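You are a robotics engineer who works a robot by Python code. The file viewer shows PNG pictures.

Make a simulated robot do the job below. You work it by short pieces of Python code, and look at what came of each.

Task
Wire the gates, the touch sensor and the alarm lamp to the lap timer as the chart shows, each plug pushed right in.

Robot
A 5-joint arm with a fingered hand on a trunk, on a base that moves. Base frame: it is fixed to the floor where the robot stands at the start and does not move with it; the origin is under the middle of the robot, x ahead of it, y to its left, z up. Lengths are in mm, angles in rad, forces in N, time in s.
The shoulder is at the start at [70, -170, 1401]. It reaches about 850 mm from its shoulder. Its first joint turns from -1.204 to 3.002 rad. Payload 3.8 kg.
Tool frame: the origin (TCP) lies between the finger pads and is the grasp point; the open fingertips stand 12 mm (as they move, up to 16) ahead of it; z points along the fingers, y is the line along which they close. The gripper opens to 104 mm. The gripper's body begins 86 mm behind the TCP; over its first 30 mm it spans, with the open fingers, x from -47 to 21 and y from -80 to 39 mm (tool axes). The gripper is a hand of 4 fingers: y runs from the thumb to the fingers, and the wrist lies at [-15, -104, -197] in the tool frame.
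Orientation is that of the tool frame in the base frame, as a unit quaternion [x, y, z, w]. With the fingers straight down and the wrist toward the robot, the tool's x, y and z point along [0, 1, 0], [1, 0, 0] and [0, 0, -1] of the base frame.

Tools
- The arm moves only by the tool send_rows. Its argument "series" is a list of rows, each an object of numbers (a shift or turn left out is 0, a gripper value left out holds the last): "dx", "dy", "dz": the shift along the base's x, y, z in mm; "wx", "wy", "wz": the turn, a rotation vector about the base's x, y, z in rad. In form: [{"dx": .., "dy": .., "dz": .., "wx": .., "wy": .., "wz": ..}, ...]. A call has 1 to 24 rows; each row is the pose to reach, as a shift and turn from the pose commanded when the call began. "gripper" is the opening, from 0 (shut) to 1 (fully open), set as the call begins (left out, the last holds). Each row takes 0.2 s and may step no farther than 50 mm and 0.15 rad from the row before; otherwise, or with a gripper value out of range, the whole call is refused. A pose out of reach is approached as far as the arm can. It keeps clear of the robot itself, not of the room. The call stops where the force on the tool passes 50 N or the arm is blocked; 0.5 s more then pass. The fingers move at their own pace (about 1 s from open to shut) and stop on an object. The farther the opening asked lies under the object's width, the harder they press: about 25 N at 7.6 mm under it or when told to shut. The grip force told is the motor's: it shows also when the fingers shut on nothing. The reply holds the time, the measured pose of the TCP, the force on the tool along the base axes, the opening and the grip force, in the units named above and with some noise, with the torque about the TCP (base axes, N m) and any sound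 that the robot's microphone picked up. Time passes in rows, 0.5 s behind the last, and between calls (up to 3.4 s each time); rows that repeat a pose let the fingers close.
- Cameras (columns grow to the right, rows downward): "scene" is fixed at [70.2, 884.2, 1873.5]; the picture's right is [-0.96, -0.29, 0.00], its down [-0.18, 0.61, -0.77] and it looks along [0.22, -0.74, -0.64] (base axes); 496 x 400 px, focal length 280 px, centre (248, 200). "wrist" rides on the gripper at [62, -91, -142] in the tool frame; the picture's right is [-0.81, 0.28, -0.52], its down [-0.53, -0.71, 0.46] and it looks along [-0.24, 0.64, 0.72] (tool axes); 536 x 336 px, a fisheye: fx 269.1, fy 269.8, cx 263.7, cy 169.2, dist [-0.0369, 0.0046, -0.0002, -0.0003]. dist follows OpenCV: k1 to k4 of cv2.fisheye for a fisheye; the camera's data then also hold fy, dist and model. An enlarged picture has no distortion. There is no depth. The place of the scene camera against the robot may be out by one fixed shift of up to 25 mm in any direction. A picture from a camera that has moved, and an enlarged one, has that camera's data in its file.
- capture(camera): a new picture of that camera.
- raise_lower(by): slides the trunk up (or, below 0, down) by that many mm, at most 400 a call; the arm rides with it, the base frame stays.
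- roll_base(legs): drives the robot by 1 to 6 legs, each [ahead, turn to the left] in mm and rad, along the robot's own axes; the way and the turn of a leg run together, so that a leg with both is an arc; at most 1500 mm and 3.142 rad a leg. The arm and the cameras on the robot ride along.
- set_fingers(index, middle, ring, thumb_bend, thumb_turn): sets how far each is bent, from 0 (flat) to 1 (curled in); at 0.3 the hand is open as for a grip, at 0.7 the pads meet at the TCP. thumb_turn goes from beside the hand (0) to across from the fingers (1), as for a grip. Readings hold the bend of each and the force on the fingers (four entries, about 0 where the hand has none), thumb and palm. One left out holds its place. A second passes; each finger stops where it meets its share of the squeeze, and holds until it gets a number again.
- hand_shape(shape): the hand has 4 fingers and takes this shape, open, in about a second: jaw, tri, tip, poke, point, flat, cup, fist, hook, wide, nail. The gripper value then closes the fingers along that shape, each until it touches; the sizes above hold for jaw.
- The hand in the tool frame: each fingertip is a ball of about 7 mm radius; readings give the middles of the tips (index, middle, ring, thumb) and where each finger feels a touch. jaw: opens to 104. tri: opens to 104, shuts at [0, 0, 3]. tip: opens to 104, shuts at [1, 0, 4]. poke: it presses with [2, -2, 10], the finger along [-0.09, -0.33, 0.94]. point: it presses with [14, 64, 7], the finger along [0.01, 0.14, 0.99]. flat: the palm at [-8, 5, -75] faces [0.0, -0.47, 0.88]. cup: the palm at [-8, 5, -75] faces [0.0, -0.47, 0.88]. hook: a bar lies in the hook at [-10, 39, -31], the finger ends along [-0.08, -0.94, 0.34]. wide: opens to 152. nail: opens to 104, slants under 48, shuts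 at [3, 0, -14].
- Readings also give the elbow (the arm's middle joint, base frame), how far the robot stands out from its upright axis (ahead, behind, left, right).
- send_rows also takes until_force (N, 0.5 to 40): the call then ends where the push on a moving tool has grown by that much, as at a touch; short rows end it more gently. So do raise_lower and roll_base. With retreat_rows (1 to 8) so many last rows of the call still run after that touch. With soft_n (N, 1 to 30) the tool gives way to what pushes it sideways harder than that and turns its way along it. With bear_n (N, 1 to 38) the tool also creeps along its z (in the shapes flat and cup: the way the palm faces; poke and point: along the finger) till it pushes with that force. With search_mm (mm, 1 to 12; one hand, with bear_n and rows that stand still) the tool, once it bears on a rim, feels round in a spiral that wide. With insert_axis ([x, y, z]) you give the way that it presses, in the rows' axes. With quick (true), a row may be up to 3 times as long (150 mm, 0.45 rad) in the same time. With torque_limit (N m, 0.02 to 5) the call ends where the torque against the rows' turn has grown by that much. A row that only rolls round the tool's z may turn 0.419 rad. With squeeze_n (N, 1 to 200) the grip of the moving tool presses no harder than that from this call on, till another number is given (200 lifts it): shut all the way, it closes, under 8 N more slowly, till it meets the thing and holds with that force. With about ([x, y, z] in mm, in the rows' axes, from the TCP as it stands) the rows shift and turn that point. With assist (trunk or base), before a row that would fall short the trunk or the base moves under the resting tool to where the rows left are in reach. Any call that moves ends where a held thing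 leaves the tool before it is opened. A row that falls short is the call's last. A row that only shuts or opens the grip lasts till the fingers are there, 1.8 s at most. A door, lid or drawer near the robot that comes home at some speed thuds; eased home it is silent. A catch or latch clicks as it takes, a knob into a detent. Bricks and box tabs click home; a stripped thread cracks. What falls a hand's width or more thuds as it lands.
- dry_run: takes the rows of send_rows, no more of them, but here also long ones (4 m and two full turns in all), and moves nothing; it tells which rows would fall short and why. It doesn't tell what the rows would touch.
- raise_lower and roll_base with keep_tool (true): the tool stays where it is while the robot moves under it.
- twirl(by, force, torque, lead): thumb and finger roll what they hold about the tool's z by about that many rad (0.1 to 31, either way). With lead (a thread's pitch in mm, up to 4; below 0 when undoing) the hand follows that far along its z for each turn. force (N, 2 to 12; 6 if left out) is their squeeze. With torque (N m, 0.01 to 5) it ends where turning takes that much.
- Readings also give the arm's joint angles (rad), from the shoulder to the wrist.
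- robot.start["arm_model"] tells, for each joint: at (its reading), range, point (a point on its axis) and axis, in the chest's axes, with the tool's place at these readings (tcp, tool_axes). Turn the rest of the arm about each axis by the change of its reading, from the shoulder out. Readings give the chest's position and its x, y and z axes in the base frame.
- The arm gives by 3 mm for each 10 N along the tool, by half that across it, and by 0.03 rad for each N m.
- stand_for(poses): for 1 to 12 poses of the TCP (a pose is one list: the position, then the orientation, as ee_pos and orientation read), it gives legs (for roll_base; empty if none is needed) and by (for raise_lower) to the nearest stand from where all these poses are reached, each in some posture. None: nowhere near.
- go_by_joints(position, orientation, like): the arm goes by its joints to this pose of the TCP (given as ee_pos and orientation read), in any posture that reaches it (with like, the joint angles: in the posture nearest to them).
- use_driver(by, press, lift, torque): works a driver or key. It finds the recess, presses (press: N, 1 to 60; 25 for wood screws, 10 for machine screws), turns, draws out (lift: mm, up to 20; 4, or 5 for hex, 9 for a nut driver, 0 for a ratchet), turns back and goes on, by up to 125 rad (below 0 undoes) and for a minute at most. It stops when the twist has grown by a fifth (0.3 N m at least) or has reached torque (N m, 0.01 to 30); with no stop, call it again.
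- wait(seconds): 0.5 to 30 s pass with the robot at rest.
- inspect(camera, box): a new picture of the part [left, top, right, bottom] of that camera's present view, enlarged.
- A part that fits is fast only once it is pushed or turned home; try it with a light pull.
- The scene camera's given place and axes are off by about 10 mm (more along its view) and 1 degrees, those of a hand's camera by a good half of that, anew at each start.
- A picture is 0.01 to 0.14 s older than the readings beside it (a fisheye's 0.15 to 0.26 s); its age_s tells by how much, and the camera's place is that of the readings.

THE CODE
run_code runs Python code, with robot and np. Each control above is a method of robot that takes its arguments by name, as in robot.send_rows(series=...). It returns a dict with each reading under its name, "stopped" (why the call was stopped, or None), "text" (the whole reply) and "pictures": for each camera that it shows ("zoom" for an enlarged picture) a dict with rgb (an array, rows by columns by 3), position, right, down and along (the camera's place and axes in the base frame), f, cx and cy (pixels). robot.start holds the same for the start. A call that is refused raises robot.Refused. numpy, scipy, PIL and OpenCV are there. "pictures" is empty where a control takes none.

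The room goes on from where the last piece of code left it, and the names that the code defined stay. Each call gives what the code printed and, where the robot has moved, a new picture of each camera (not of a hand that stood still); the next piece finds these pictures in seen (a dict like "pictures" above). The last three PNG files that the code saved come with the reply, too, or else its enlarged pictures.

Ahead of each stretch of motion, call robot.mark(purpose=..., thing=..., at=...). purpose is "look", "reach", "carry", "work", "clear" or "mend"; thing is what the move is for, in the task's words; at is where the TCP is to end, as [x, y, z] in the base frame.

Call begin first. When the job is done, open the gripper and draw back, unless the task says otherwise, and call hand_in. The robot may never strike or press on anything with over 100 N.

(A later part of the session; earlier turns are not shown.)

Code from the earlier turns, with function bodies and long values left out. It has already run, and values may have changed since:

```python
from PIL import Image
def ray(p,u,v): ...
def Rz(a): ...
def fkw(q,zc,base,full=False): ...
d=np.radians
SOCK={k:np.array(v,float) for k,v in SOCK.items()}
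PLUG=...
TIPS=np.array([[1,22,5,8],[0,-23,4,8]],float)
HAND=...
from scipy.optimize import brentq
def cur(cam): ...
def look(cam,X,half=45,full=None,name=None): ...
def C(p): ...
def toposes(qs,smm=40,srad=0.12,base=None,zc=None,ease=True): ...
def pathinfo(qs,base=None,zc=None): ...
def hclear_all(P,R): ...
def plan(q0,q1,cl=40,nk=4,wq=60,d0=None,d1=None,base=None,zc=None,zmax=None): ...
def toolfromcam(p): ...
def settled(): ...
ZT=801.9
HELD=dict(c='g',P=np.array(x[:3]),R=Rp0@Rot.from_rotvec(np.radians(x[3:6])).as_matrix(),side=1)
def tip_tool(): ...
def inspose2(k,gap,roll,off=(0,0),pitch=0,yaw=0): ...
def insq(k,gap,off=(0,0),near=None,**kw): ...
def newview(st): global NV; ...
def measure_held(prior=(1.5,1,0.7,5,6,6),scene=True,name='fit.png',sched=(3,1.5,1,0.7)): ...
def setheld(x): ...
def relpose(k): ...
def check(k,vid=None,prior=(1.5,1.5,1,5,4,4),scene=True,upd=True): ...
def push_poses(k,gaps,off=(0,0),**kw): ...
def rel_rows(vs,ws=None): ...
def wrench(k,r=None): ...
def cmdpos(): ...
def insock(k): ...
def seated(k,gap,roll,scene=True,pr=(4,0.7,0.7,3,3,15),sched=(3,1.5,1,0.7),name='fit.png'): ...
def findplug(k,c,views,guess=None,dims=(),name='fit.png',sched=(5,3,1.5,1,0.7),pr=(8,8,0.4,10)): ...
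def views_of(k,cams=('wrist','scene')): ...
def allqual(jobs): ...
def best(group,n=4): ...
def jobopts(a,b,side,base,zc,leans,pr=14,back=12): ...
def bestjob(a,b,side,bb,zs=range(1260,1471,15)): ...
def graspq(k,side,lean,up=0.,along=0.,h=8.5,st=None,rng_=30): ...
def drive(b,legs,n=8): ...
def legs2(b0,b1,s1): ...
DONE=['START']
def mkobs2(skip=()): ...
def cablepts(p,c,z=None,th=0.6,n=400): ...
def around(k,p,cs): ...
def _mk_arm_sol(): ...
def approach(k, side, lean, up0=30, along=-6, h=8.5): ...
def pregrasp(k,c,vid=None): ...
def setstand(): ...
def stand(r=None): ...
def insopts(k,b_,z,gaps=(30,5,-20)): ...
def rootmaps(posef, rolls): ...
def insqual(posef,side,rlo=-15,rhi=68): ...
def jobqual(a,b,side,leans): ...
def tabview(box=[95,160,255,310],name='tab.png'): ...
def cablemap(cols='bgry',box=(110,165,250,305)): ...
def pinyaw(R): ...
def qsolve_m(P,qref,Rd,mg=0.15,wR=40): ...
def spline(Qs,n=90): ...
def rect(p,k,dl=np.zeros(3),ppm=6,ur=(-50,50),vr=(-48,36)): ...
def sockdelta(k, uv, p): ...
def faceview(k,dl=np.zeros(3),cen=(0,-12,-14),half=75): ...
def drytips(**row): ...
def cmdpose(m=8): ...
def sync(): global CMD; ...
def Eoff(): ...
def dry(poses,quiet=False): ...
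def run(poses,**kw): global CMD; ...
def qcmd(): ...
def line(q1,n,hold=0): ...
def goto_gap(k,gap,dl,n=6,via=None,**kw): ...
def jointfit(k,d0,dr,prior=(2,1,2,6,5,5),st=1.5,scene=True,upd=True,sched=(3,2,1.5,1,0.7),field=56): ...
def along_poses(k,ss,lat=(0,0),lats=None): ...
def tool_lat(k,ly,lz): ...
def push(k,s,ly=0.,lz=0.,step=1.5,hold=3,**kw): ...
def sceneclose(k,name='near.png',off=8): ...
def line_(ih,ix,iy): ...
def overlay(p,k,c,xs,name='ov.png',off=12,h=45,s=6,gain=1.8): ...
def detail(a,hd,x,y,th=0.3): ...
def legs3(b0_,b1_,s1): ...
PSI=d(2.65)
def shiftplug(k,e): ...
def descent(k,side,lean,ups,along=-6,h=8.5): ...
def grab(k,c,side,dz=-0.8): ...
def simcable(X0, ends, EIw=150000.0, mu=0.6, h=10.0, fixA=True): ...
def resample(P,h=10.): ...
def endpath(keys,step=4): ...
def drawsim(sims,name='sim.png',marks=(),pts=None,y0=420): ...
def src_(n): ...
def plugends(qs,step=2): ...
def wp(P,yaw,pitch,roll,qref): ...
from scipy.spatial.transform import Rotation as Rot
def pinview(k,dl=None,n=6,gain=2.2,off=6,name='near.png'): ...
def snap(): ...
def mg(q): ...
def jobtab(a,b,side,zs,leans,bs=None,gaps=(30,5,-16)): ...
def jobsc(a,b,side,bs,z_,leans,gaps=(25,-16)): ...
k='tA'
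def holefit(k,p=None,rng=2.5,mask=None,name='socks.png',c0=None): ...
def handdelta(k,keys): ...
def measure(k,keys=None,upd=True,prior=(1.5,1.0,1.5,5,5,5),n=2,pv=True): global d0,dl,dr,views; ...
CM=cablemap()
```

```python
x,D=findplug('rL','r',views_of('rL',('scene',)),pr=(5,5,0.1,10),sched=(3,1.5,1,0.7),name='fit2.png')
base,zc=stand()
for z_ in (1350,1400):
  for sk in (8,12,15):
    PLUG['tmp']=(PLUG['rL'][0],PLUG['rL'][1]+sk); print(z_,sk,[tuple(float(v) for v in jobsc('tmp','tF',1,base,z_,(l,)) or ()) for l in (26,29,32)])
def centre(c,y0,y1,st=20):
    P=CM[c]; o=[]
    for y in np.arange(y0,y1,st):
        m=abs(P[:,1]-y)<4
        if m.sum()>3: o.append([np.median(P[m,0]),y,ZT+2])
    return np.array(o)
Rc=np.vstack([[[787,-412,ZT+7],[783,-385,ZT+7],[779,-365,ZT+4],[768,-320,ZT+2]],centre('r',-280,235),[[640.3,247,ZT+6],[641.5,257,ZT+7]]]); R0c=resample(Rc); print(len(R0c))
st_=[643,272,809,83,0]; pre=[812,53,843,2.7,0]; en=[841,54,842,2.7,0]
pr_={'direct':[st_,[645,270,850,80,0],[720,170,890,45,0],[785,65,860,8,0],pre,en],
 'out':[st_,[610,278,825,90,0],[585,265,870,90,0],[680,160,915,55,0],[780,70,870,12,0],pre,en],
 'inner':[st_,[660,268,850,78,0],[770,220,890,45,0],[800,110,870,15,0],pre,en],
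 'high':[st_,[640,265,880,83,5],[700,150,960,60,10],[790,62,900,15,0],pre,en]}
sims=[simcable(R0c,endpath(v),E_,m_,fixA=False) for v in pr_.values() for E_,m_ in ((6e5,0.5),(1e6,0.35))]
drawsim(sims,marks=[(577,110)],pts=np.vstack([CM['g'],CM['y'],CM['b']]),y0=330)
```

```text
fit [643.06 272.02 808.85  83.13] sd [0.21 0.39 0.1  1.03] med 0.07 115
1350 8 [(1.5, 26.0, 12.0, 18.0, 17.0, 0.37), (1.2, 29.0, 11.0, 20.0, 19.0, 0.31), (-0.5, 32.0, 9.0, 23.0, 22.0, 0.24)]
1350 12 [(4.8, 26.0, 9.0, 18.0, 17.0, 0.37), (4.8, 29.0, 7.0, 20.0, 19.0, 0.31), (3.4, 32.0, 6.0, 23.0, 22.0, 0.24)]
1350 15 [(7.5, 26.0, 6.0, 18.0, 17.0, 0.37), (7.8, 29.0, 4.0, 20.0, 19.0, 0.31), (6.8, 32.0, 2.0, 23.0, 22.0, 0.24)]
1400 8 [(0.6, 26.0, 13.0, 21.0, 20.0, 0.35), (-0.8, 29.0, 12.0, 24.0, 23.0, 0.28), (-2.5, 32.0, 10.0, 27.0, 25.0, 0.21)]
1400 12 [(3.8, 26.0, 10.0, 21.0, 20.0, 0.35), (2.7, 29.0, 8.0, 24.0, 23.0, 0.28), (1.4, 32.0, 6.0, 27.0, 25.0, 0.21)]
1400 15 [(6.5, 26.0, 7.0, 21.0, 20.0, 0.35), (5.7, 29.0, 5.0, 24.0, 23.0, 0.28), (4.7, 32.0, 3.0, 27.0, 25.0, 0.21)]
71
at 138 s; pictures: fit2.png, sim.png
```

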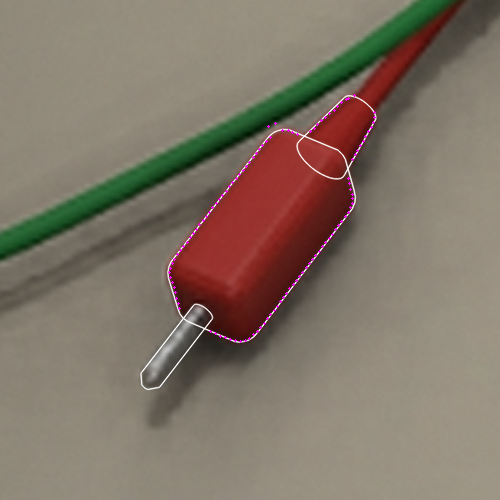

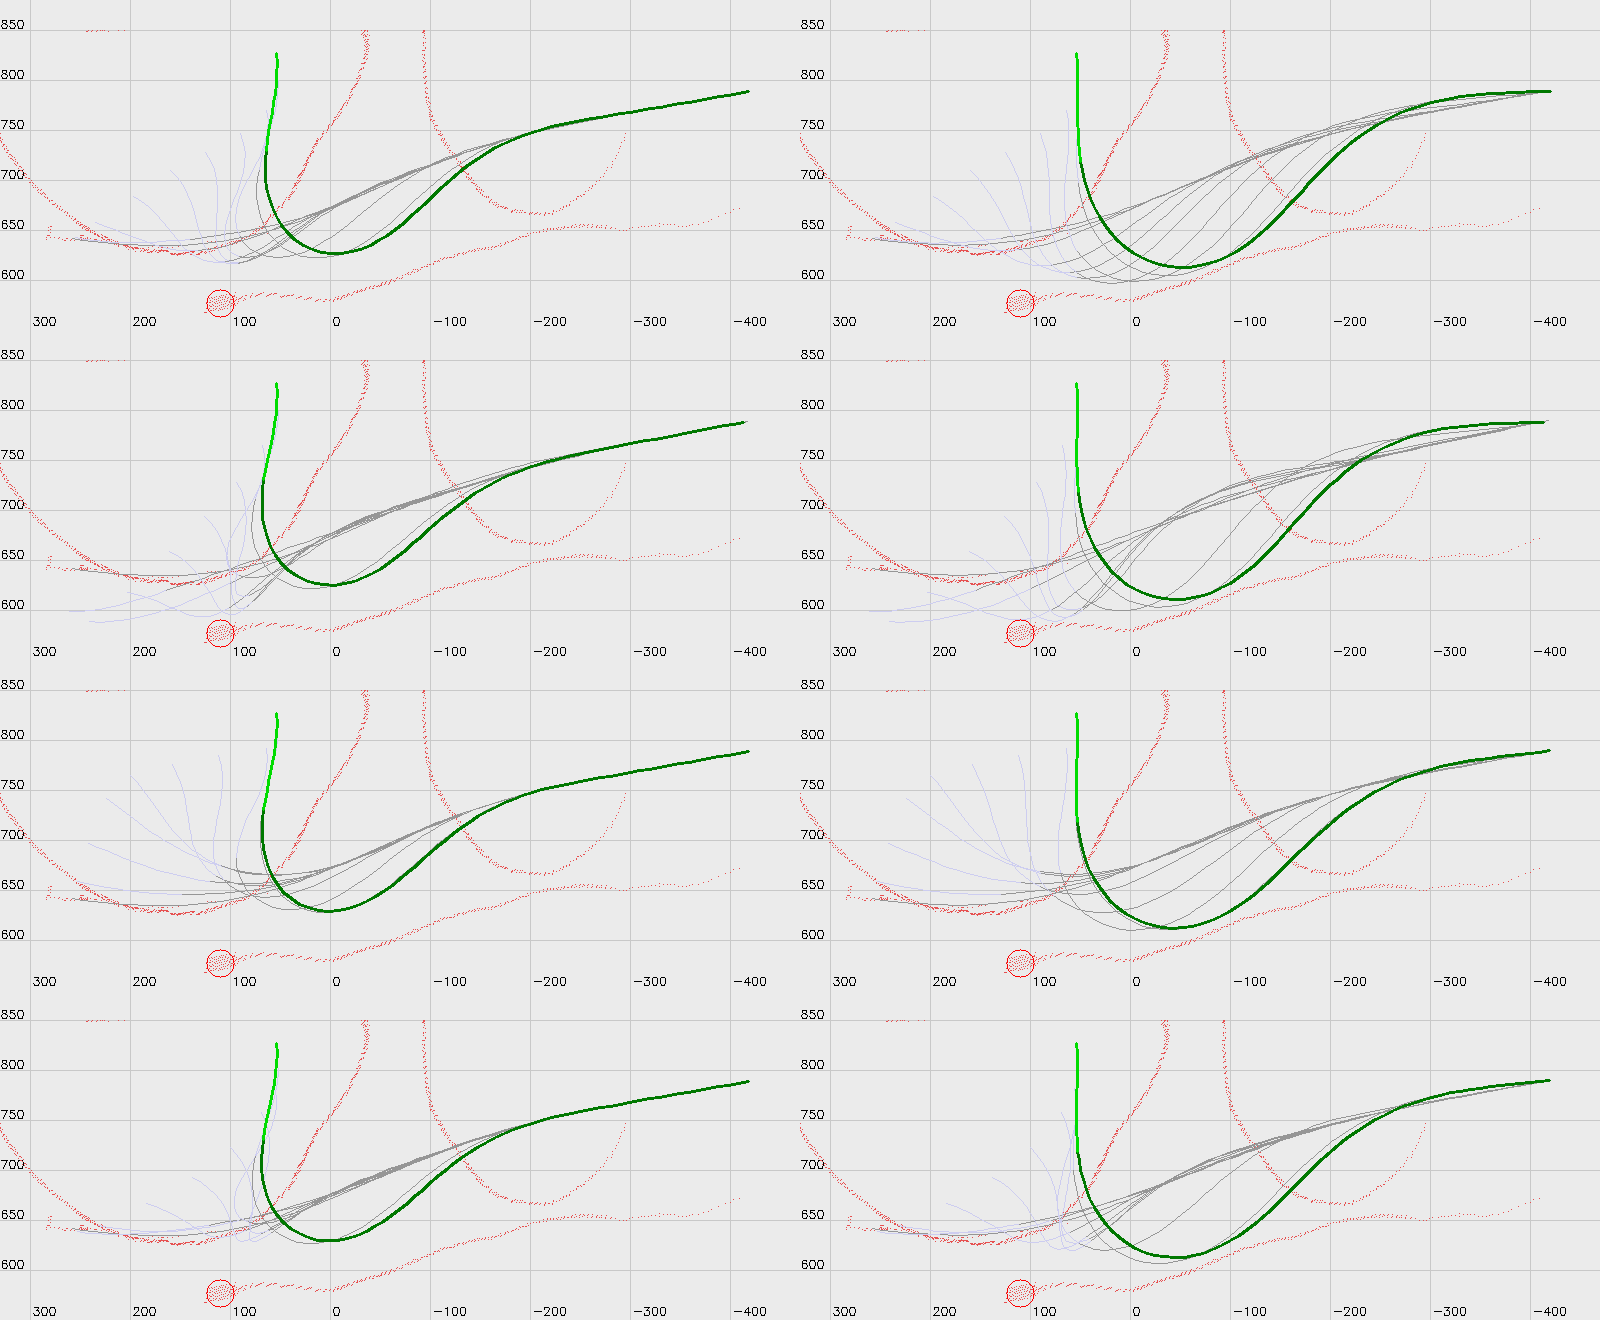

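```python
DONE.append('tA'); OB=mkobs2(skip=('tA',))
SK=13; LEAN=29
def skewed(k,sk,along):
    xy,yaw=PLUG[k]; a=Rz(d(yaw))[:,0]; PLUG['sk']=(np.array(xy)+a[:2]*along,yaw+sk); return 'sk'
skewed('rL',SK,-4)
qg,ro=graspq('sk',1,LEAN,up=18,along=0); print(qg,ro)
qa=qsolve_m(CMD[0]-CMD[1][:,2]*24,qcmd(),CMD[1]); Pa,Ra=fkw(qa,zc,base); print(Pa,np.degrees(Rot.from_matrix(Ra@CMD[1].T).as_rotvec()))
OB=mkobs2()
qs=plan(qa,qg,cl=45,d0=-CMD[1][:,2],d1=(0,0.2,-0.98),zmax=915); pathinfo(qs)
q0=qcmd(); qs=[q0+(qa-q0)*t for t in np.linspace(0,1,8)[:-1]]+qs
ps=toposes(qs); print(len(ps)); dry(ps)
for P,R in ps[::2]: print(P.round(),R[:,2].round(2))
```

```text
[-0.05  0.17  1.71 -0.95  1.08] 5.6147314699761
[822.58 -62.52 867.86] [-1.43 -1.02 -0.14]
path [[823, -63, 868], [807, -57, 897], [791, -17, 910], [770, 39, 908], [742, 101, 897], [709, 162, 883], [676, 215, 869], [650, 253, 855], [642, 267, 834]]
clear [9, 25, 38, 45, 45, 50, 74, 85, 75, 65, 57, 48, 38, 29] margin [1.01 0.57 0.59 0.21 0.37] maxstep 0.019
17
17 rows: every row is in reach
[825. -62. 864.] [ 0.47  0.07 -0.88]
[806. -54. 898.] [ 0.4   0.05 -0.91]
[791. -16. 910.] [ 0.33  0.14 -0.93]
[773.  32. 909.] [ 0.24  0.24 -0.94]
[749.  87. 900.] [ 0.15  0.34 -0.93]
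[718. 146. 887.] [ 0.04  0.44 -0.9 ]
[680. 209. 871.] [-0.07  0.51 -0.86]
[647. 258. 852.] [-0.14  0.52 -0.84]
[643. 266. 832.] [-0.14  0.47 -0.87]
at 138 s; pictures: scene, wrist
```

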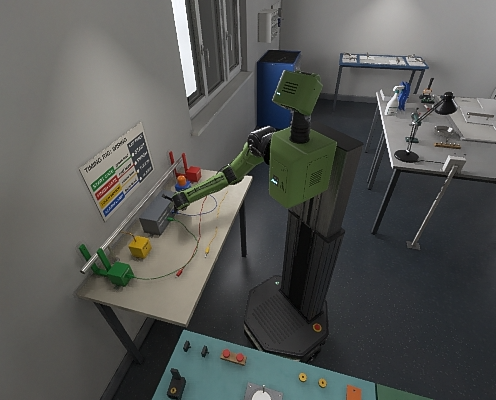

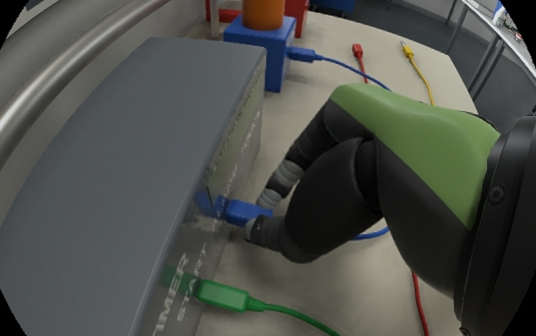

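```python
robot.mark(purpose='clear',thing='blue plug in the timer ALARM socket',at=ps[1][0].round().tolist())
P1=along_poses('tA',[2.5])[0]
r=run([P1,P1]+ps[:2],gripper=0.21)
robot.mark(purpose='reach',thing='red lead plug',at=(ps[-1][0]-[0,0,18]).round().tolist())
r=run(ps[2:]+[ps[-1]]*2)
x=pregrasp('rL','r'); print(r['fingertips'])
a=look('wrist',np.r_[PLUG['rL'][0],ZT+7],60); Image.fromarray(a['rgb']).save('near.png')
```

```text
{'t': 139.1, 'stopped': None, 'ee_pos': [812.5, -66.9, 883.0], 'wrist_force': [-0.5, -0.2, 0.5], 'width': 23.5, 'grip_force': 0.0, 'joint angles': [-0.117, 0.735, 0.0, 1.635, 0.0, -1.761, 2.559], 'chest position': [168.1, -9.7, 1348.7]}
settled [813.72 -66.69 884.58] minus cmd [ 0.2  -1.38  0.  ] [-0.06  0.21  0.01]
{'t': 142.7, 'stopped': None, 'ee_pos': [643.3, 263.4, 832.7], 'wrist_force': [-0.2, -0.7, -0.4], 'width': 23.5, 'grip_force': 0.0, 'joint angles': [-0.059, 0.169, 0.0, 1.71, 0.0, -0.951, 1.084], 'chest position': [167.6, -9.9, 1348.7]}
settled [644.12 265.25 832.26] minus cmd [ 1.   -1.09  0.57] [-0.2  -0.1  -0.01]
fit [645.23 270.42 808.65  82.94] sd [0.31 0.24 0.66 0.37] med 0.08 95
plug in tool [-6.84  3.92 22.88]
[[-0.4, 18.3, 4.5], [-8.1, -4.7, -47.0], [-24.1, -6.9, -56.3], [0.6, -18.4, 3.2]]
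at 143 s; pictures: scene, wrist, fit.png, near.png
```

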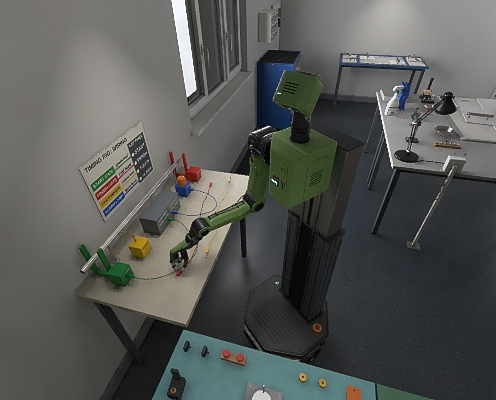

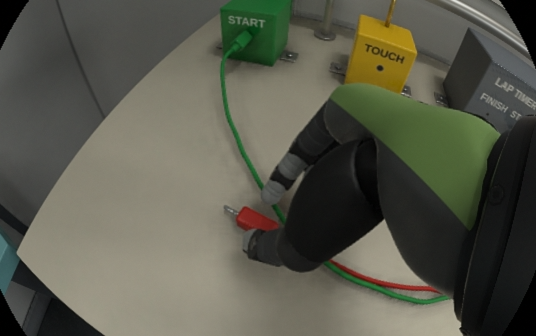

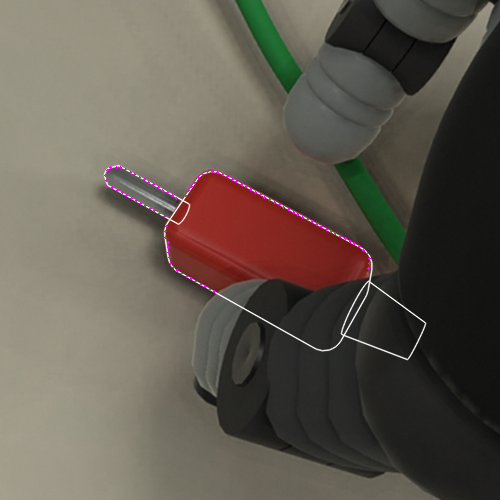

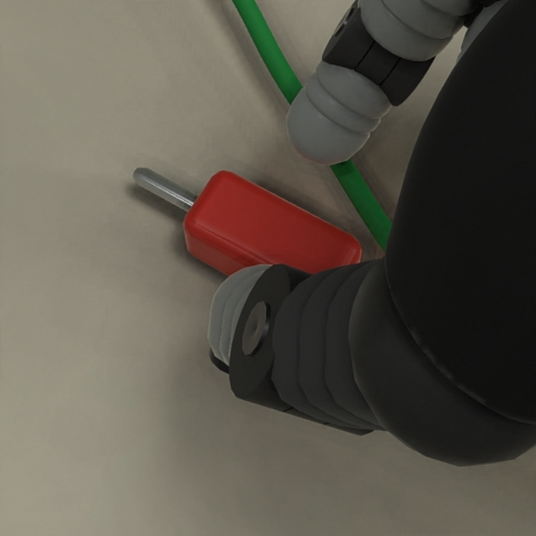

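```python
Cp=C(a); Cs=C(cur('scene'))['position']; offw=np.array([645.23-643.06,270.42-272.02,0])
G=CM['g']; G=G[(G[:,1]>230)&(G[:,1]<310)&(G[:,0]<720)]; co=np.polyfit(G[:,1],G[:,0],2)
xy,yaw=PLUG['rL']; Rp=Rz(d(yaw)); Pp=np.r_[xy,ZT]
for uv in ((245,5),(285,80),(345,175),(385,238)):
    o,dr_=ray(Cp,*uv); 
    def f(t):
        X=o+dr_*t-offw; g_=Cs+(X-Cs)*(ZT+2-Cs[2])/(X[2]-Cs[2]); return g_[0]-np.polyval(co,g_[1])
    t=brentq(f,120,260); X=o+dr_*t; print('cable in plug frame',Rp.T@(X-Pp))
skewed('rL',SK,-3)
for al in (-4,-2):
    skewed('rL',SK,al); q,ro=graspq('sk',1,LEAN,up=0,along=0); P,R=fkw(q,zc,base)
    print(al,ro,[ (Rp.T@(P+R@np.array(t)-Pp)).round(1) for t in (r['fingertips'][0],r['fingertips'][3],[0.8,11.5,3.9],[0.3,-11.3,2.5])])
```

```text
cable in plug frame [ 29.49 -39.52  10.98]
cable in plug frame [ 14.19 -28.76  10.49]
cable in plug frame [ -4.85 -17.27   9.81]
cable in plug frame [-16.73  -9.42  11.39]
-4 5.8480681840536075 [array([  0.2, -17.7,   5.8]), array([-7.8, 17.8, 11.2]), array([ -0.6, -11. ,   7.6]), array([-6.8, 10.7, 10.9])]
-2 5.971419672938617 [array([  2.2, -17.7,   5.8]), array([-5.8, 17.8, 11.2]), array([  1.4, -11. ,   7.6]), array([-4.8, 10.7, 10.9])]
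at 143 s; pictures: none, as the robot has not moved
```

```python
def desc2(k,side,lean,sk,pts,lat=0.):
    base,zc=stand(); e=Eoff(); out=[]; xy,yaw=PLUG[k]; Rp=Rz(d(yaw))
    for al,up in pts:
        PLUG['sk']=(np.array(xy)+Rp[:2,0]*al+Rp[:2,1]*lat-e[:2],yaw+sk); out.append(fkw(graspq('sk',side,lean,up=up-e[2],along=0)[0],zc,base))
    return out
ps=desc2('rL',1,LEAN,SK,[(0,14),(3.5,9),(3.5,5),(0.5,3.2),(-3,2.5),(-4,1.2),(-4,0),(-4,-1.2)],lat=1.5)
r=run(ps,until_force=1.8)
Pt,Rt=settled(); print('tip heights',[(Pt+Rt@np.array(t))[2]-ZT for t in (r['fingertips'][0],r['fingertips'][3])],r.get('touch'))
x=pregrasp('rL','r')
```

```text
{'t': 145.0, 'stopped': "stopped in row 8: the force on the tool changed by as much as was asked; the commanded pose now lies on the row's line, as far along as the tool got", 'ee_pos': [644.5, 267.0, 814.5], 'wrist_force': [-0.1, 0.1, 0.9], 'width': 23.6, 'grip_force': 0.0, 'joint angles': [-0.045, 0.161, 0.0, 1.639, 0.0, -0.904, 1.08], 'chest position': [167.9, -9.0, 1350.1]}
SHORT/STOP
settled [644.97 266.17 813.25] minus cmd [ 2.45  0.08 -1.  ] [0. 0. 0.]
tip heights [np.float64(5.235669204524925), np.float64(10.86742288237133)] [[-4.9, 17.7, 10.8], None, None, None]
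fit [645.3  268.98 808.46  83.07] sd [0.3  0.24 0.63 0.36] med 0.08 104
plug in tool [0.16 1.14 5.45]
at 145 s; pictures: scene, wrist, fit.png
```

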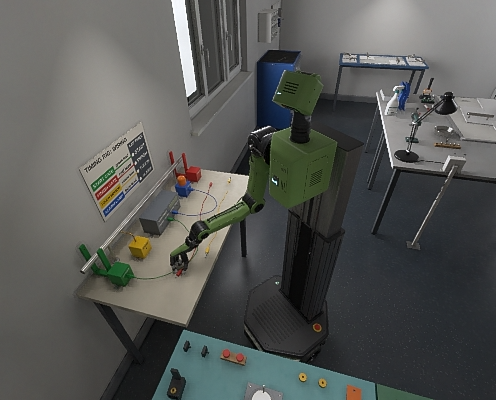

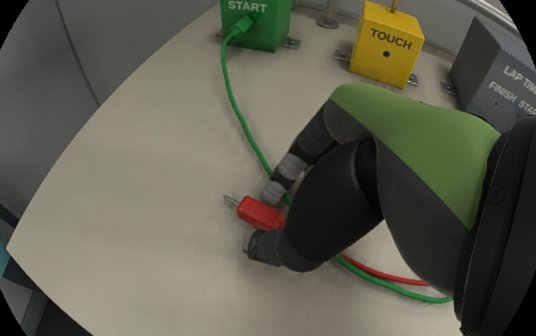

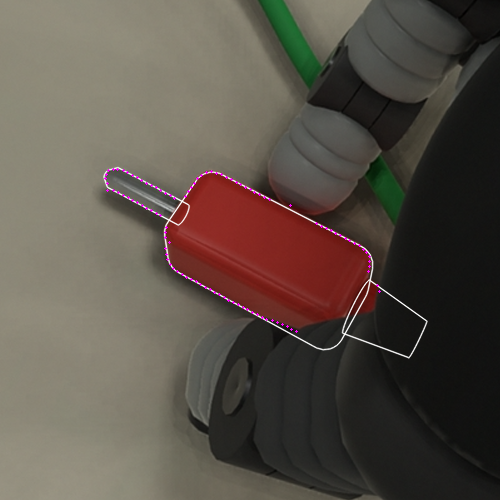

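```python
a_=Rz(d(PLUG['rL'][1]))[:,0]; Pa,Ra=CMD
r=run([(Pa-a_*1.6+[0,0,0.8],Ra),(Pa-a_*3.2+[0,0,0.8],Ra)])
grab('rL','r',1,dz=-1.5)
x=measure_held(prior=(2.5,2,1.5,6,8,10),sched=(4,3,1.5,1,0.7)); print(HELD)
```

```text
{'t': 145.8, 'stopped': None, 'ee_pos': [642.0, 263.3, 815.1], 'wrist_force': [-0.7, 0.6, -0.4], 'width': 24.0, 'grip_force': 0.0, 'joint angles': [-0.056, 0.164, 0.0, 1.655, 0.0, -0.909, 1.084], 'chest position': [168.0, -8.9, 1350.1]}
settled [643.26 263.36 816.06] minus cmd [1.12 0.45 1.01] [ 0.   -0.09 -0.09]
{'t': 147.8, 'stopped': None, 'ee_pos': [643.5, 263.7, 815.1], 'wrist_force': [-0.5, -0.8, 0.3], 'width': 9.0, 'grip_force': 24.8, 'joint angles': [-0.052, 0.162, 0.0, 1.646, 0.0, -0.906, 1.084], 'chest position': [168.0, -9.0, 1350.1]}
settled [644.41 266.07 813.81] minus cmd [2.27 3.16 0.26] [ 0.   -0.05 -0.  ]
[[1.2, 8.4, 4.5], [-7.6, -3.7, -57.4], [-24.8, -5.1, -65.1], [-1.1, -13.1, 2.0]] [[1.2, 6.3, 4.0], None, None, [-1.8, -7.8, 2.0]] [22.3, 0.1, 0.1, 0.0, 22.5, 0.0]
fit [ 2.78 -1.94  7.61  1.06  0.76 13.92] sd [0.36 0.67 1.14 2.7  2.47 1.17] med 0.09 100
{'c': 'r', 'P': array([0.15, 1.72, 5.56]), 'R': array([[ 0.87,  0.15,  0.48],
       [ 0.22, -0.97, -0.11],
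       [ 0.45,  0.2 , -0.87]]), 'side': 1}
at 148 s; pictures: scene, wrist, fit.png
```

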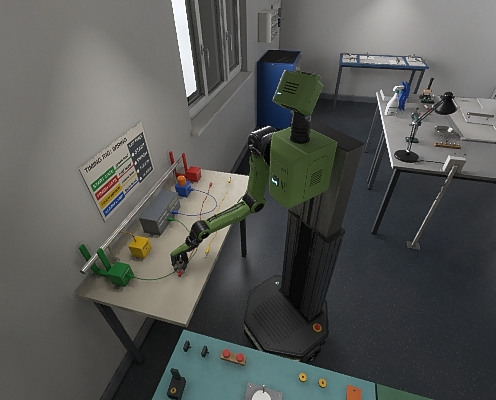

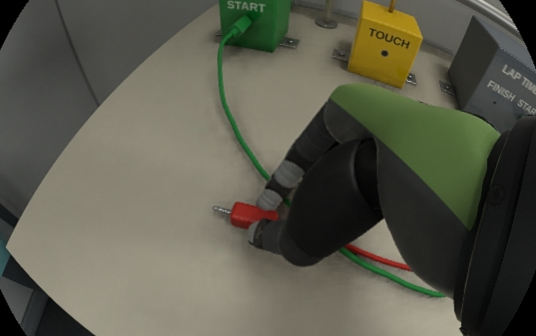

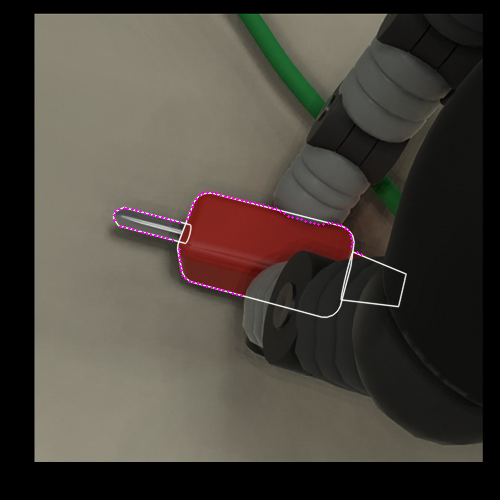

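```python
print(type(x),x if not isinstance(x,tuple) else x[0])
setheld(x if not isinstance(x,tuple) else x[0]); print(HELD)
k='tF'; base,zc=stand()
q1,ro=insq(k,11,off=(0,1),near=18); print(ro,q1,insq(k,-14,near=18))
qa=qcmd()
def wp2(P,t,qa,q1):
    qm=qa+(q1-qa)*t; Rm=fkw(qm,zc,base)[1]; return qsolve_m(np.array(P,float),qm,Rm)
W=[qa,wp2([632,265,829],0.0,qa,q1),wp2([612,250,868],0.08,qa,q1),wp2([680,160,900],0.4,qa,q1),wp2([775,72,866],0.85,qa,q1),q1]
qs=spline(W); pathinfo(qs)
ps=toposes(qs,smm=35,srad=0.11); print(len(ps))
for P,R in ps:
    a=R@HELD['R'][:,0]; print(P.round(),np.degrees([np.arctan2(a[1],a[0]),np.arcsin(a[2])]).round(),(P+R@tip_tool()).round())
dry(ps)
sims=[simcable(R0c,plugends(qs,1),E_,m_,fixA=False) for E_,m_ in ((6e5,0.5),(1e6,0.35))]
drawsim(sims,marks=[(577,110)],pts=np.vstack([CM['g'],CM['y'],CM['b']]),y0=330)
```

```text
<class 'tuple'> [ 2.78 -1.94  7.61  1.06  0.76 13.92]
{'c': 'r', 'P': array([ 2.78, -1.94,  7.61]), 'R': array([[ 0.87, -0.06,  0.49],
       [-0.02, -1.  , -0.09],
       [ 0.49,  0.07, -0.87]]), 'side': 1}
19.69153087039573 [ 0.05  0.54  1.52 -1.58  2.68] (array([ 0.12,  0.55,  1.41, -1.53,  2.65]), 19.25077512278798)
clear [10, 35, 56, 71, 81, 87, 91, 90, 86, 78, 55, 30, 11, 0] margin [1.01 0.55 0.47 0.4  0.32] maxstep 0.023
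18
[633. 265. 828.] [97. -0.] [626. 300. 822.]
[616. 259. 856.] [95.  0.] [611. 294. 851.]
[612. 242. 875.] [90.  0.] [610. 278. 871.]
[620. 224. 887.] [84. -0.] [621. 259. 882.]
[634. 205. 893.] [78. -1.] [638. 240. 888.]
[650. 188. 897.] [72. -2.] [658. 222. 892.]
[667. 172. 899.] [66. -2.] [679. 205. 894.]
[683. 157. 900.] [60. -3.] [698. 189. 894.]
[698. 143. 898.] [54. -3.] [716. 173. 892.]
[711. 130. 896.] [48. -3.] [732. 158. 889.]
[724. 117. 891.] [42. -3.] [748. 143. 885.]
[736. 105. 886.] [36. -3.] [763. 128. 880.]
[749.  93. 880.] [30. -2.] [778. 114. 874.]
[761.  82. 873.] [24. -2.] [792. 100. 868.]
[775.  72. 866.] [18. -1.] [807.  86. 861.]
[789.  63. 858.] [12. -1.] [823.  73. 853.]
[803.  54. 851.] [ 6. -0.] [838.  61. 846.]
[810.  49. 847.] [3. 0.] [845.  54. 843.]
18 rows: every row is in reach
at 148 s; pictures: scene, wrist, sim.png
```

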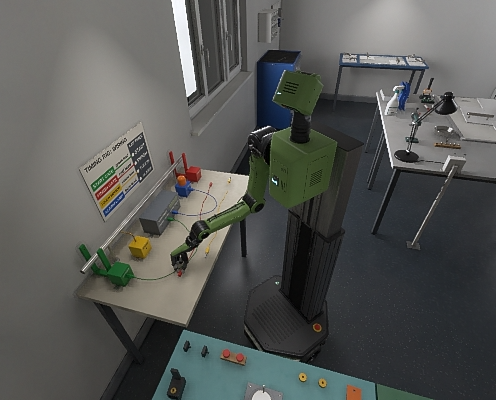

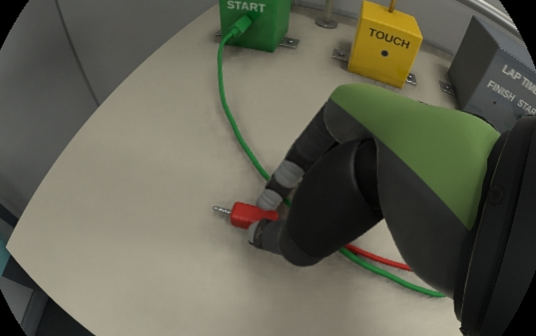

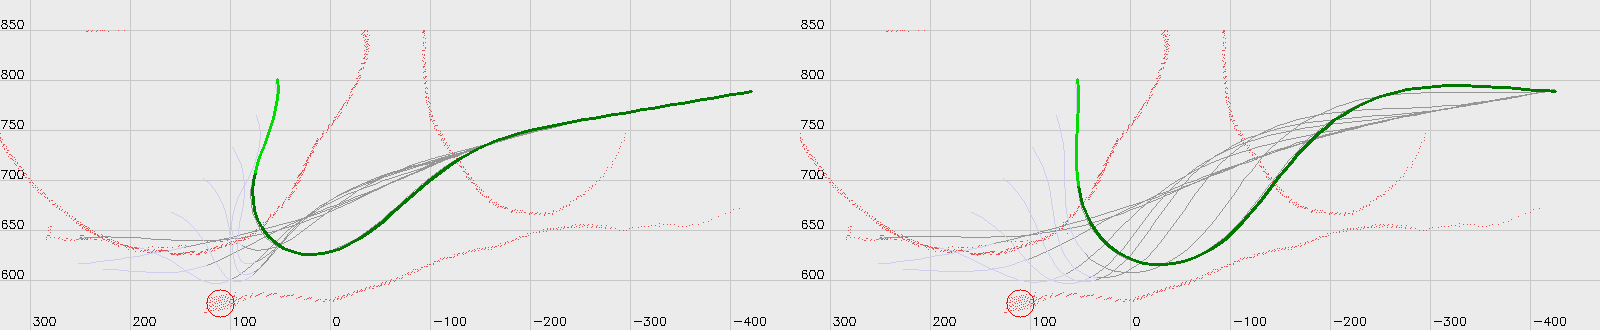

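```python
print(TIPS)
U=Rz(PSI); gp=[SOCK['tS']+U@np.array(v) for v in [(-s,0,0) for s in range(5,31,5)]]; gc=[SOCK['tS']+U@np.array(v) for v in ((-35,0,0),(-42,0,0),(-55,1,-1),(-70,4,-4),(-85,9,-8),(-100,15,-14))]
for gap in (11,0,-14):
    q,ro=insq(k,gap,near=18); P,R=fkw(q,zc,base); print(gap,ro,hclear_all(P,R).round())
    X=P+HAND[:,:3]@R.T; print('   true',np.minimum(np.linalg.norm(X[:,None]-np.array(gp),axis=-1).min(1)-8.5,np.linalg.norm(X[:,None]-np.array(gc),axis=-1).min(1)-4).round()[:13]-HAND[:13,3])
```

```text
[[  1.  22.   5.   8.]
 [  0. -23.   4.   8.]]
11 19.759676688829693 [  1.   5.  24.  43.  43.  55.  58.  66.  21.   1.  26.  13.  36.  52.  55.  63. 102. 131. 158. 109. 126.  16.  36.]
   true [ 6. 13. 34. 53. 69. 74. 76. 84. 27. 12. 26. 12. 37.]
0 19.493198353509964 [  1.   5.  25.  42.  32.  44.  47.  55.  21.   1.  24.   5.  28.  46.  52.  60.  92. 122. 149. 104. 119.  16.  25.]
   true [ 4. 13. 32. 51. 67. 74. 77. 84. 28. 12. 28. 13. 33.]
-14 19.25077512278798 [  1.   5.  25.  41.  18.  30.  33.  42.  21.   1.  24.   2.  20.  40.  50.  56.  80. 110. 139.  99. 111.  10.  11.]
   true [ 2.  9. 29. 49. 66. 72. 74. 82. 25. 12. 30. 12. 30.]
at 148 s; pictures: none, as the robot has not moved
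```

```python
robot.mark(purpose='carry',thing='red lead plug to the timer FINISH socket',at=ps[-1][0].round().tolist())
r=run(ps+[ps[-1]]*2); print(r['fingertips'],r['touch'])
tabview()
measure(k,['tF','tT'])
```

```text
{'t': 152.5, 'stopped': None, 'ee_pos': [809.7, 49.3, 846.9], 'wrist_force': [-0.9, 0.4, -0.4], 'width': 9.0, 'grip_force': 25.0, 'joint angles': [0.052, 0.538, 0.0, 1.518, 0.0, -1.576, 2.684], 'chest position': [168.1, -9.0, 1350.1]}
settled [811.25  50.11 845.31] minus cmd [ 1.38  0.96 -1.68] [ 0.29 -0.02  0.08]
[[1.2, 8.4, 4.5], [-8.3, -2.4, -58.6], [-25.5, -4.4, -66.1], [0.1, -13.1, 2.1]] [[0.9, 6.2, 4.5], None, None, [-0.1, -8.4, 2.0]]
tF hole off mm [0.42 0.16] r 2.270699588477366 score 35.5
tT hole off mm [-0.72  1.74] r 3.6929568288979513 score 24.41794776916504
delta [-0.31  0.28  2.11] rot [-0.1  -0.   -0.22] sd ray 0.95 cost 1.8
fit [ 3.06 -1.45  8.5   2.22 -1.48 -1.07  0.36] sd [0.19 0.38 0.62 2.58 1.27 0.76 0.75] med 0.1 168
delta [-0.18  0.23  1.77] tip rel [-8.91  0.25  1.12] yaw,pitch [-1.35  1.2 ] held [ 3.06 -1.45  8.5 ] [0.88 0.   0.47] touch [[0.9, 6.2, 4.5], None, None, [-0.1, -8.4, 2.0]]
fit [ 3.03 -1.23  8.87  0.94 -0.06  0.1   0.1 ] sd [0.2  0.38 0.62 2.68 1.27 0.79 0.75] med 0.1 169
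delta [-0.27  0.27  2.01] tip rel [-8.85  0.24  1.01] yaw,pitch [-1.27  1.29] held [ 3.03 -1.23  8.87] [ 0.88 -0.    0.47] touch [[0.9, 6.2, 4.5], None, None, [-0.1, -8.4, 2.0]]
[array([-27.3,  -5.4]), array([-15. ,  21.1]), array([ -6.6, -21.5])]
true [810.98  50.38 847.32] true-cmd [1.11 1.23 0.33]
at 153 s; pictures: scene, wrist, socks.png, fit.png, near.png
```

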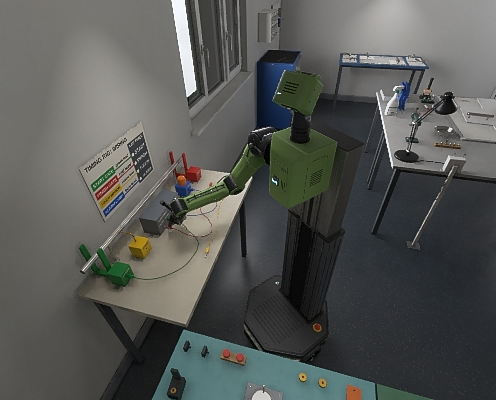

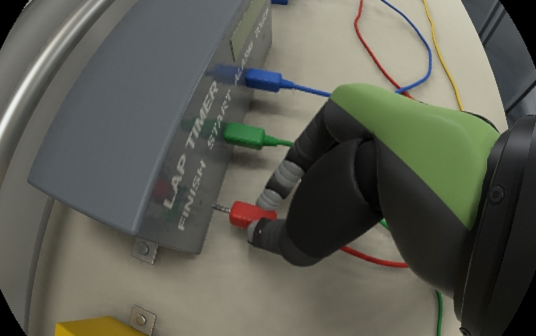

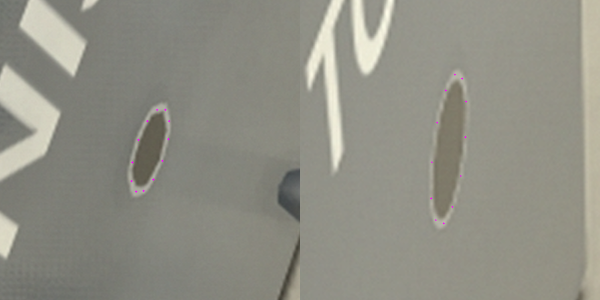

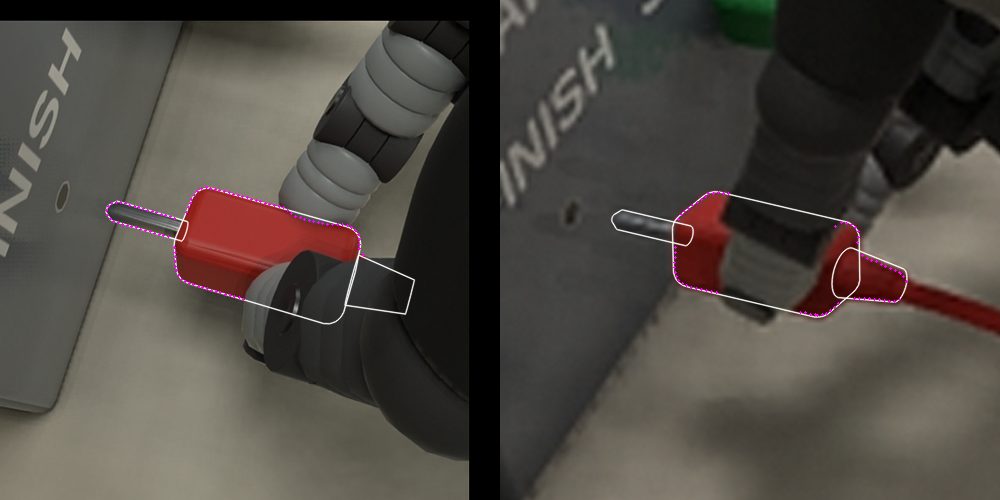

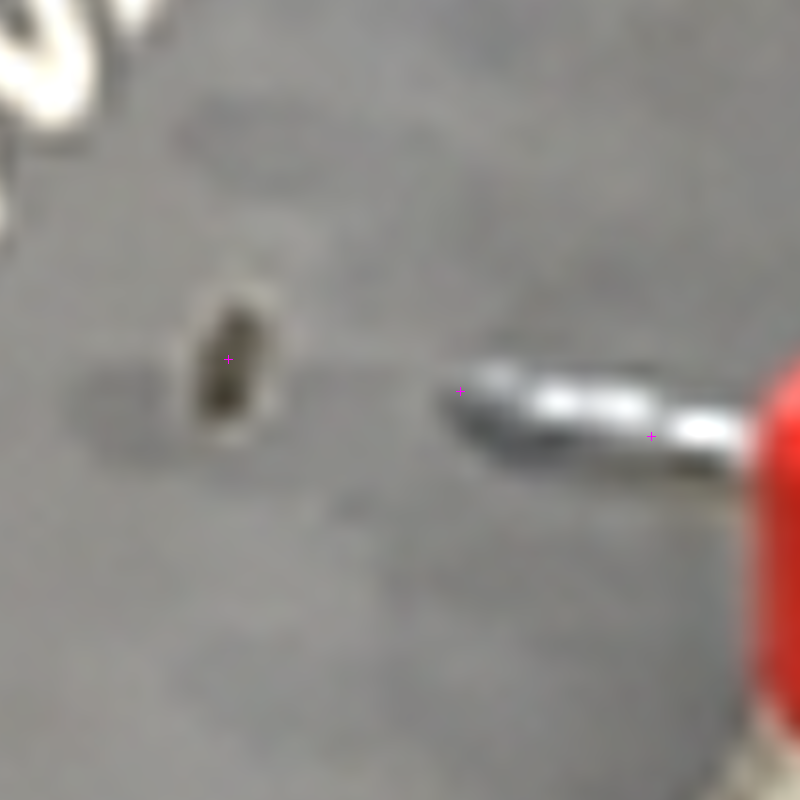

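```python
ps=along_poses(k,[2.2,5,7],lats=[np.array([-0.1,-0.9])*t for t in (0.6,1,1)])
r=run(ps+[ps[-1]]*2)
measure(k,['tF','tT'])
```

```text
{'t': 153.6, 'stopped': None, 'ee_pos': [816.3, 50.5, 846.0], 'wrist_force': [0.1, 0.2, -0.1], 'width': 9.0, 'grip_force': 24.8, 'joint angles': [0.068, 0.539, 0.0, 1.492, 0.0, -1.562, 2.676], 'chest position': [168.2, -9.0, 1350.1]}
settled [818.34  48.58 845.02] minus cmd [ 1.48 -0.81 -1.08] [ 0.24 -0.11  0.04]
tF hole off mm [ 0.19 -2.64] r 2.2209523510534246 score 34.845062255859375
tT hole off mm [-1.01 -1.03] r 3.738799948532418 score 23.758169174194336
delta [-1.23  2.76  1.18] rot [-0.08 -0.   -0.24] sd ray 0.96 cost 3.4
fit [ 3.15 -1.42  8.53 -0.11  0.42 -0.16 -0.38] sd [0.2  0.39 0.64 2.66 1.26 0.79 0.75] med 0.1 167
delta [-1.35  2.81  1.54] tip rel [-2.84  0.97  0.48] yaw,pitch [-1.33  0.95] held [ 3.15 -1.42  8.53] [0.88 0.   0.47] touch [[1.0, 5.6, 4.0], None, None, [0.2, -8.5, 1.1]]
fit [ 3.18 -1.48  8.42 -0.16  0.07 -0.02 -0.29] sd [0.2  0.39 0.64 2.64 1.26 0.8  0.75] med 0.1 168
delta [-1.32  2.79  1.45] tip rel [-2.84  0.98  0.47] yaw,pitch [-1.33  0.88] held [ 3.18 -1.48  8.42] [0.88 0.   0.48] touch [[1.0, 5.6, 4.0], None, None, [0.2, -8.5, 1.1]]
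[array([-27.3,  -5.4]), array([-15. ,  21.1]), array([ -6.6, -21.5])]
true [817.02  51.37 846.47] true-cmd [0.16 1.99 0.37]
at 154 s; pictures: scene, wrist, socks.png, fit.png, near.png
```

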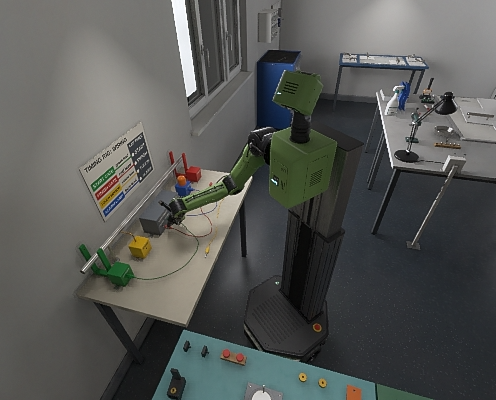

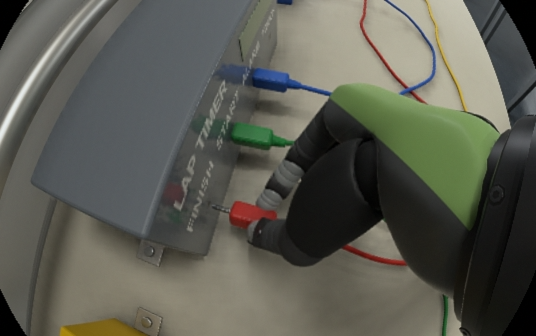

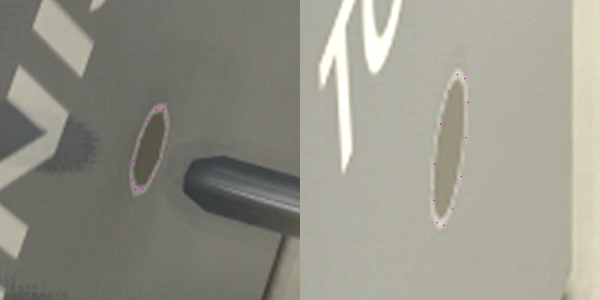

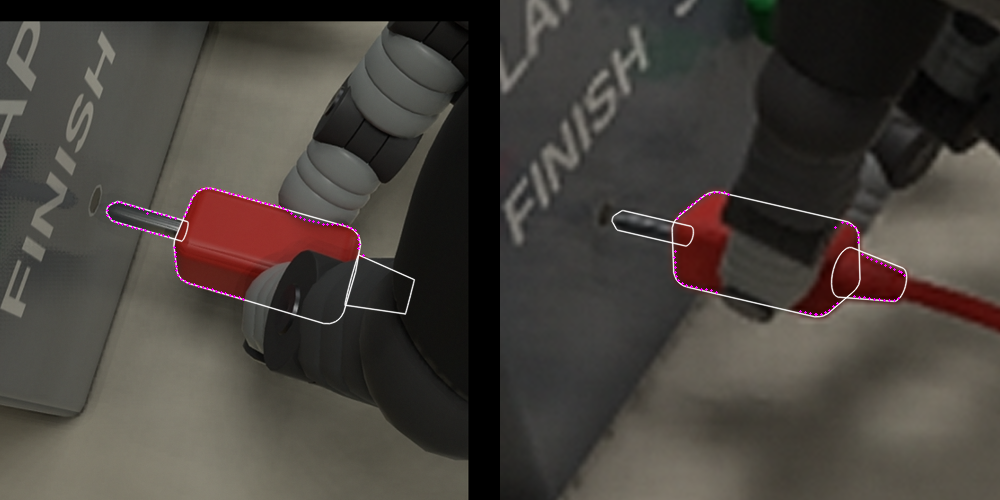

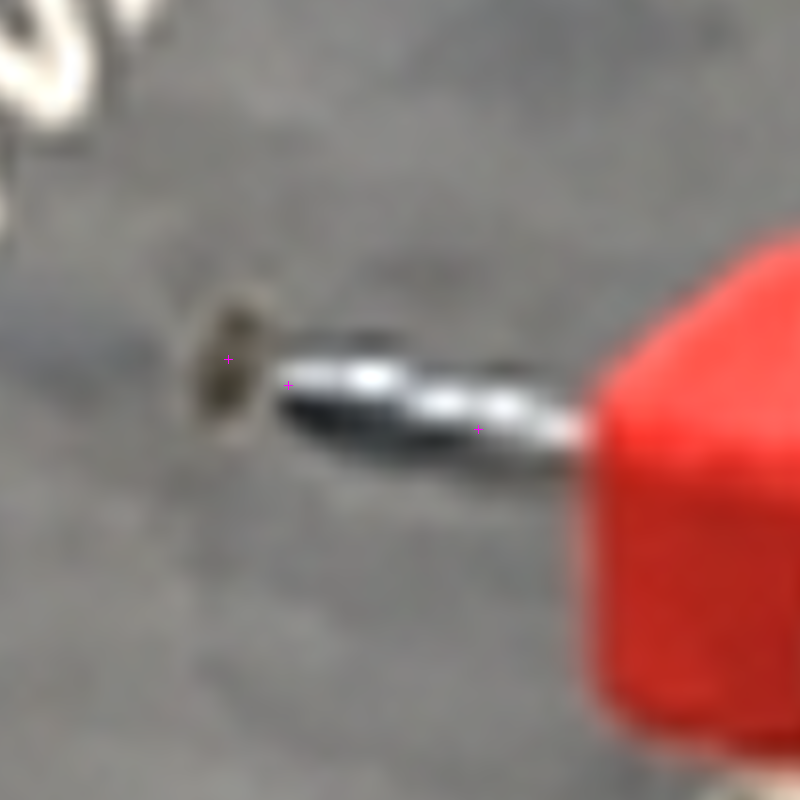

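```python
robot.mark(purpose='work',thing='push the red plug into the timer FINISH socket',at=(CMD[0]+Rz(PSI)[:,0]*17).round().tolist())
ss=[0.7,1.5,2.4,3.4,4.6,6,7.5,9,10.5,12]; ps=along_poses(k,ss,lats=[np.array([-1.1,-0.4])*(0.6 if i==0 else 1) for i in range(len(ss))])
r=run(ps+[ps[-1]]*2,until_force=3.5); wrench(k)
measure(k,['tF','tT'])
```

```text
{'t': 156.0, 'stopped': "stopped in row 10: the force on the tool changed by as much as was asked; the commanded pose now lies on the row's line, as far along as the tool got", 'ee_pos': [824.1, 48.3, 845.4], 'wrist_force': [-0.6, 0.9, -0.4], 'width': 8.8, 'grip_force': 25.2, 'joint angles': [0.087, 0.545, 0.0, 1.461, 0.0, -1.553, 2.663], 'chest position': [167.9, -9.0, 1350.1]}
SHORT/STOP
settled [824.52  48.72 845.22] minus cmd [-0.14  0.35 -0.45] [0. 0. 0.]
force on plug (n,ytool,ztool) [ 0.56  0.74 -0.69] moment at pin Nmm [-17. -34.  16.] tips [1.2, 8.4, 4.5] [-0.8, -13.4, 1.9] ff 22.0 22.1
tF hole off mm [ 1.12 -0.39] r 2.3208671991864747 score 22.704500198364258
tT hole off mm [0.07 0.57] r 3.6999026863742217 score 18.511245727539062
delta [0.55 0.9  1.32] rot [-0.03 -0.   -0.24] sd ray 0.95 cost 1.4
fit [ 2.63 -1.68  9.   -0.52  0.33  1.32  0.02] sd [0.21 0.39 0.64 2.62 1.32 0.83 0.75] med 0.1 166
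delta [0.56 0.9  1.3 ] tip rel [ 4.94 -0.05 -0.18] yaw,pitch [0.03 0.87] held [ 2.63 -1.68  9.  ] [ 0.88 -0.02  0.48] touch [[0.9, 4.8, 4.1], None, None, [-0.3, -8.8, 1.8]]
fit [ 2.56 -1.66  9.02  0.07 -0.11  0.1  -0.05] sd [0.21 0.39 0.64 2.64 1.32 0.83 0.75] med 0.1 166
delta [0.54 0.91 1.37] tip rel [ 4.87 -0.01 -0.1 ] yaw,pitch [0.09 1.  ] held [ 2.56 -1.66  9.02] [ 0.88 -0.02  0.48] touch [[0.9, 4.8, 4.1], None, None, [-0.3, -8.8, 1.8]]
[array([-27.3,  -5.4]), array([-15. ,  21.1]), array([ -6.6, -21.5])]
true [825.06  49.62 846.59] true-cmd [0.39 1.26 0.92]
at 156 s; pictures: scene, wrist, socks.png, fit.png, near.png
```

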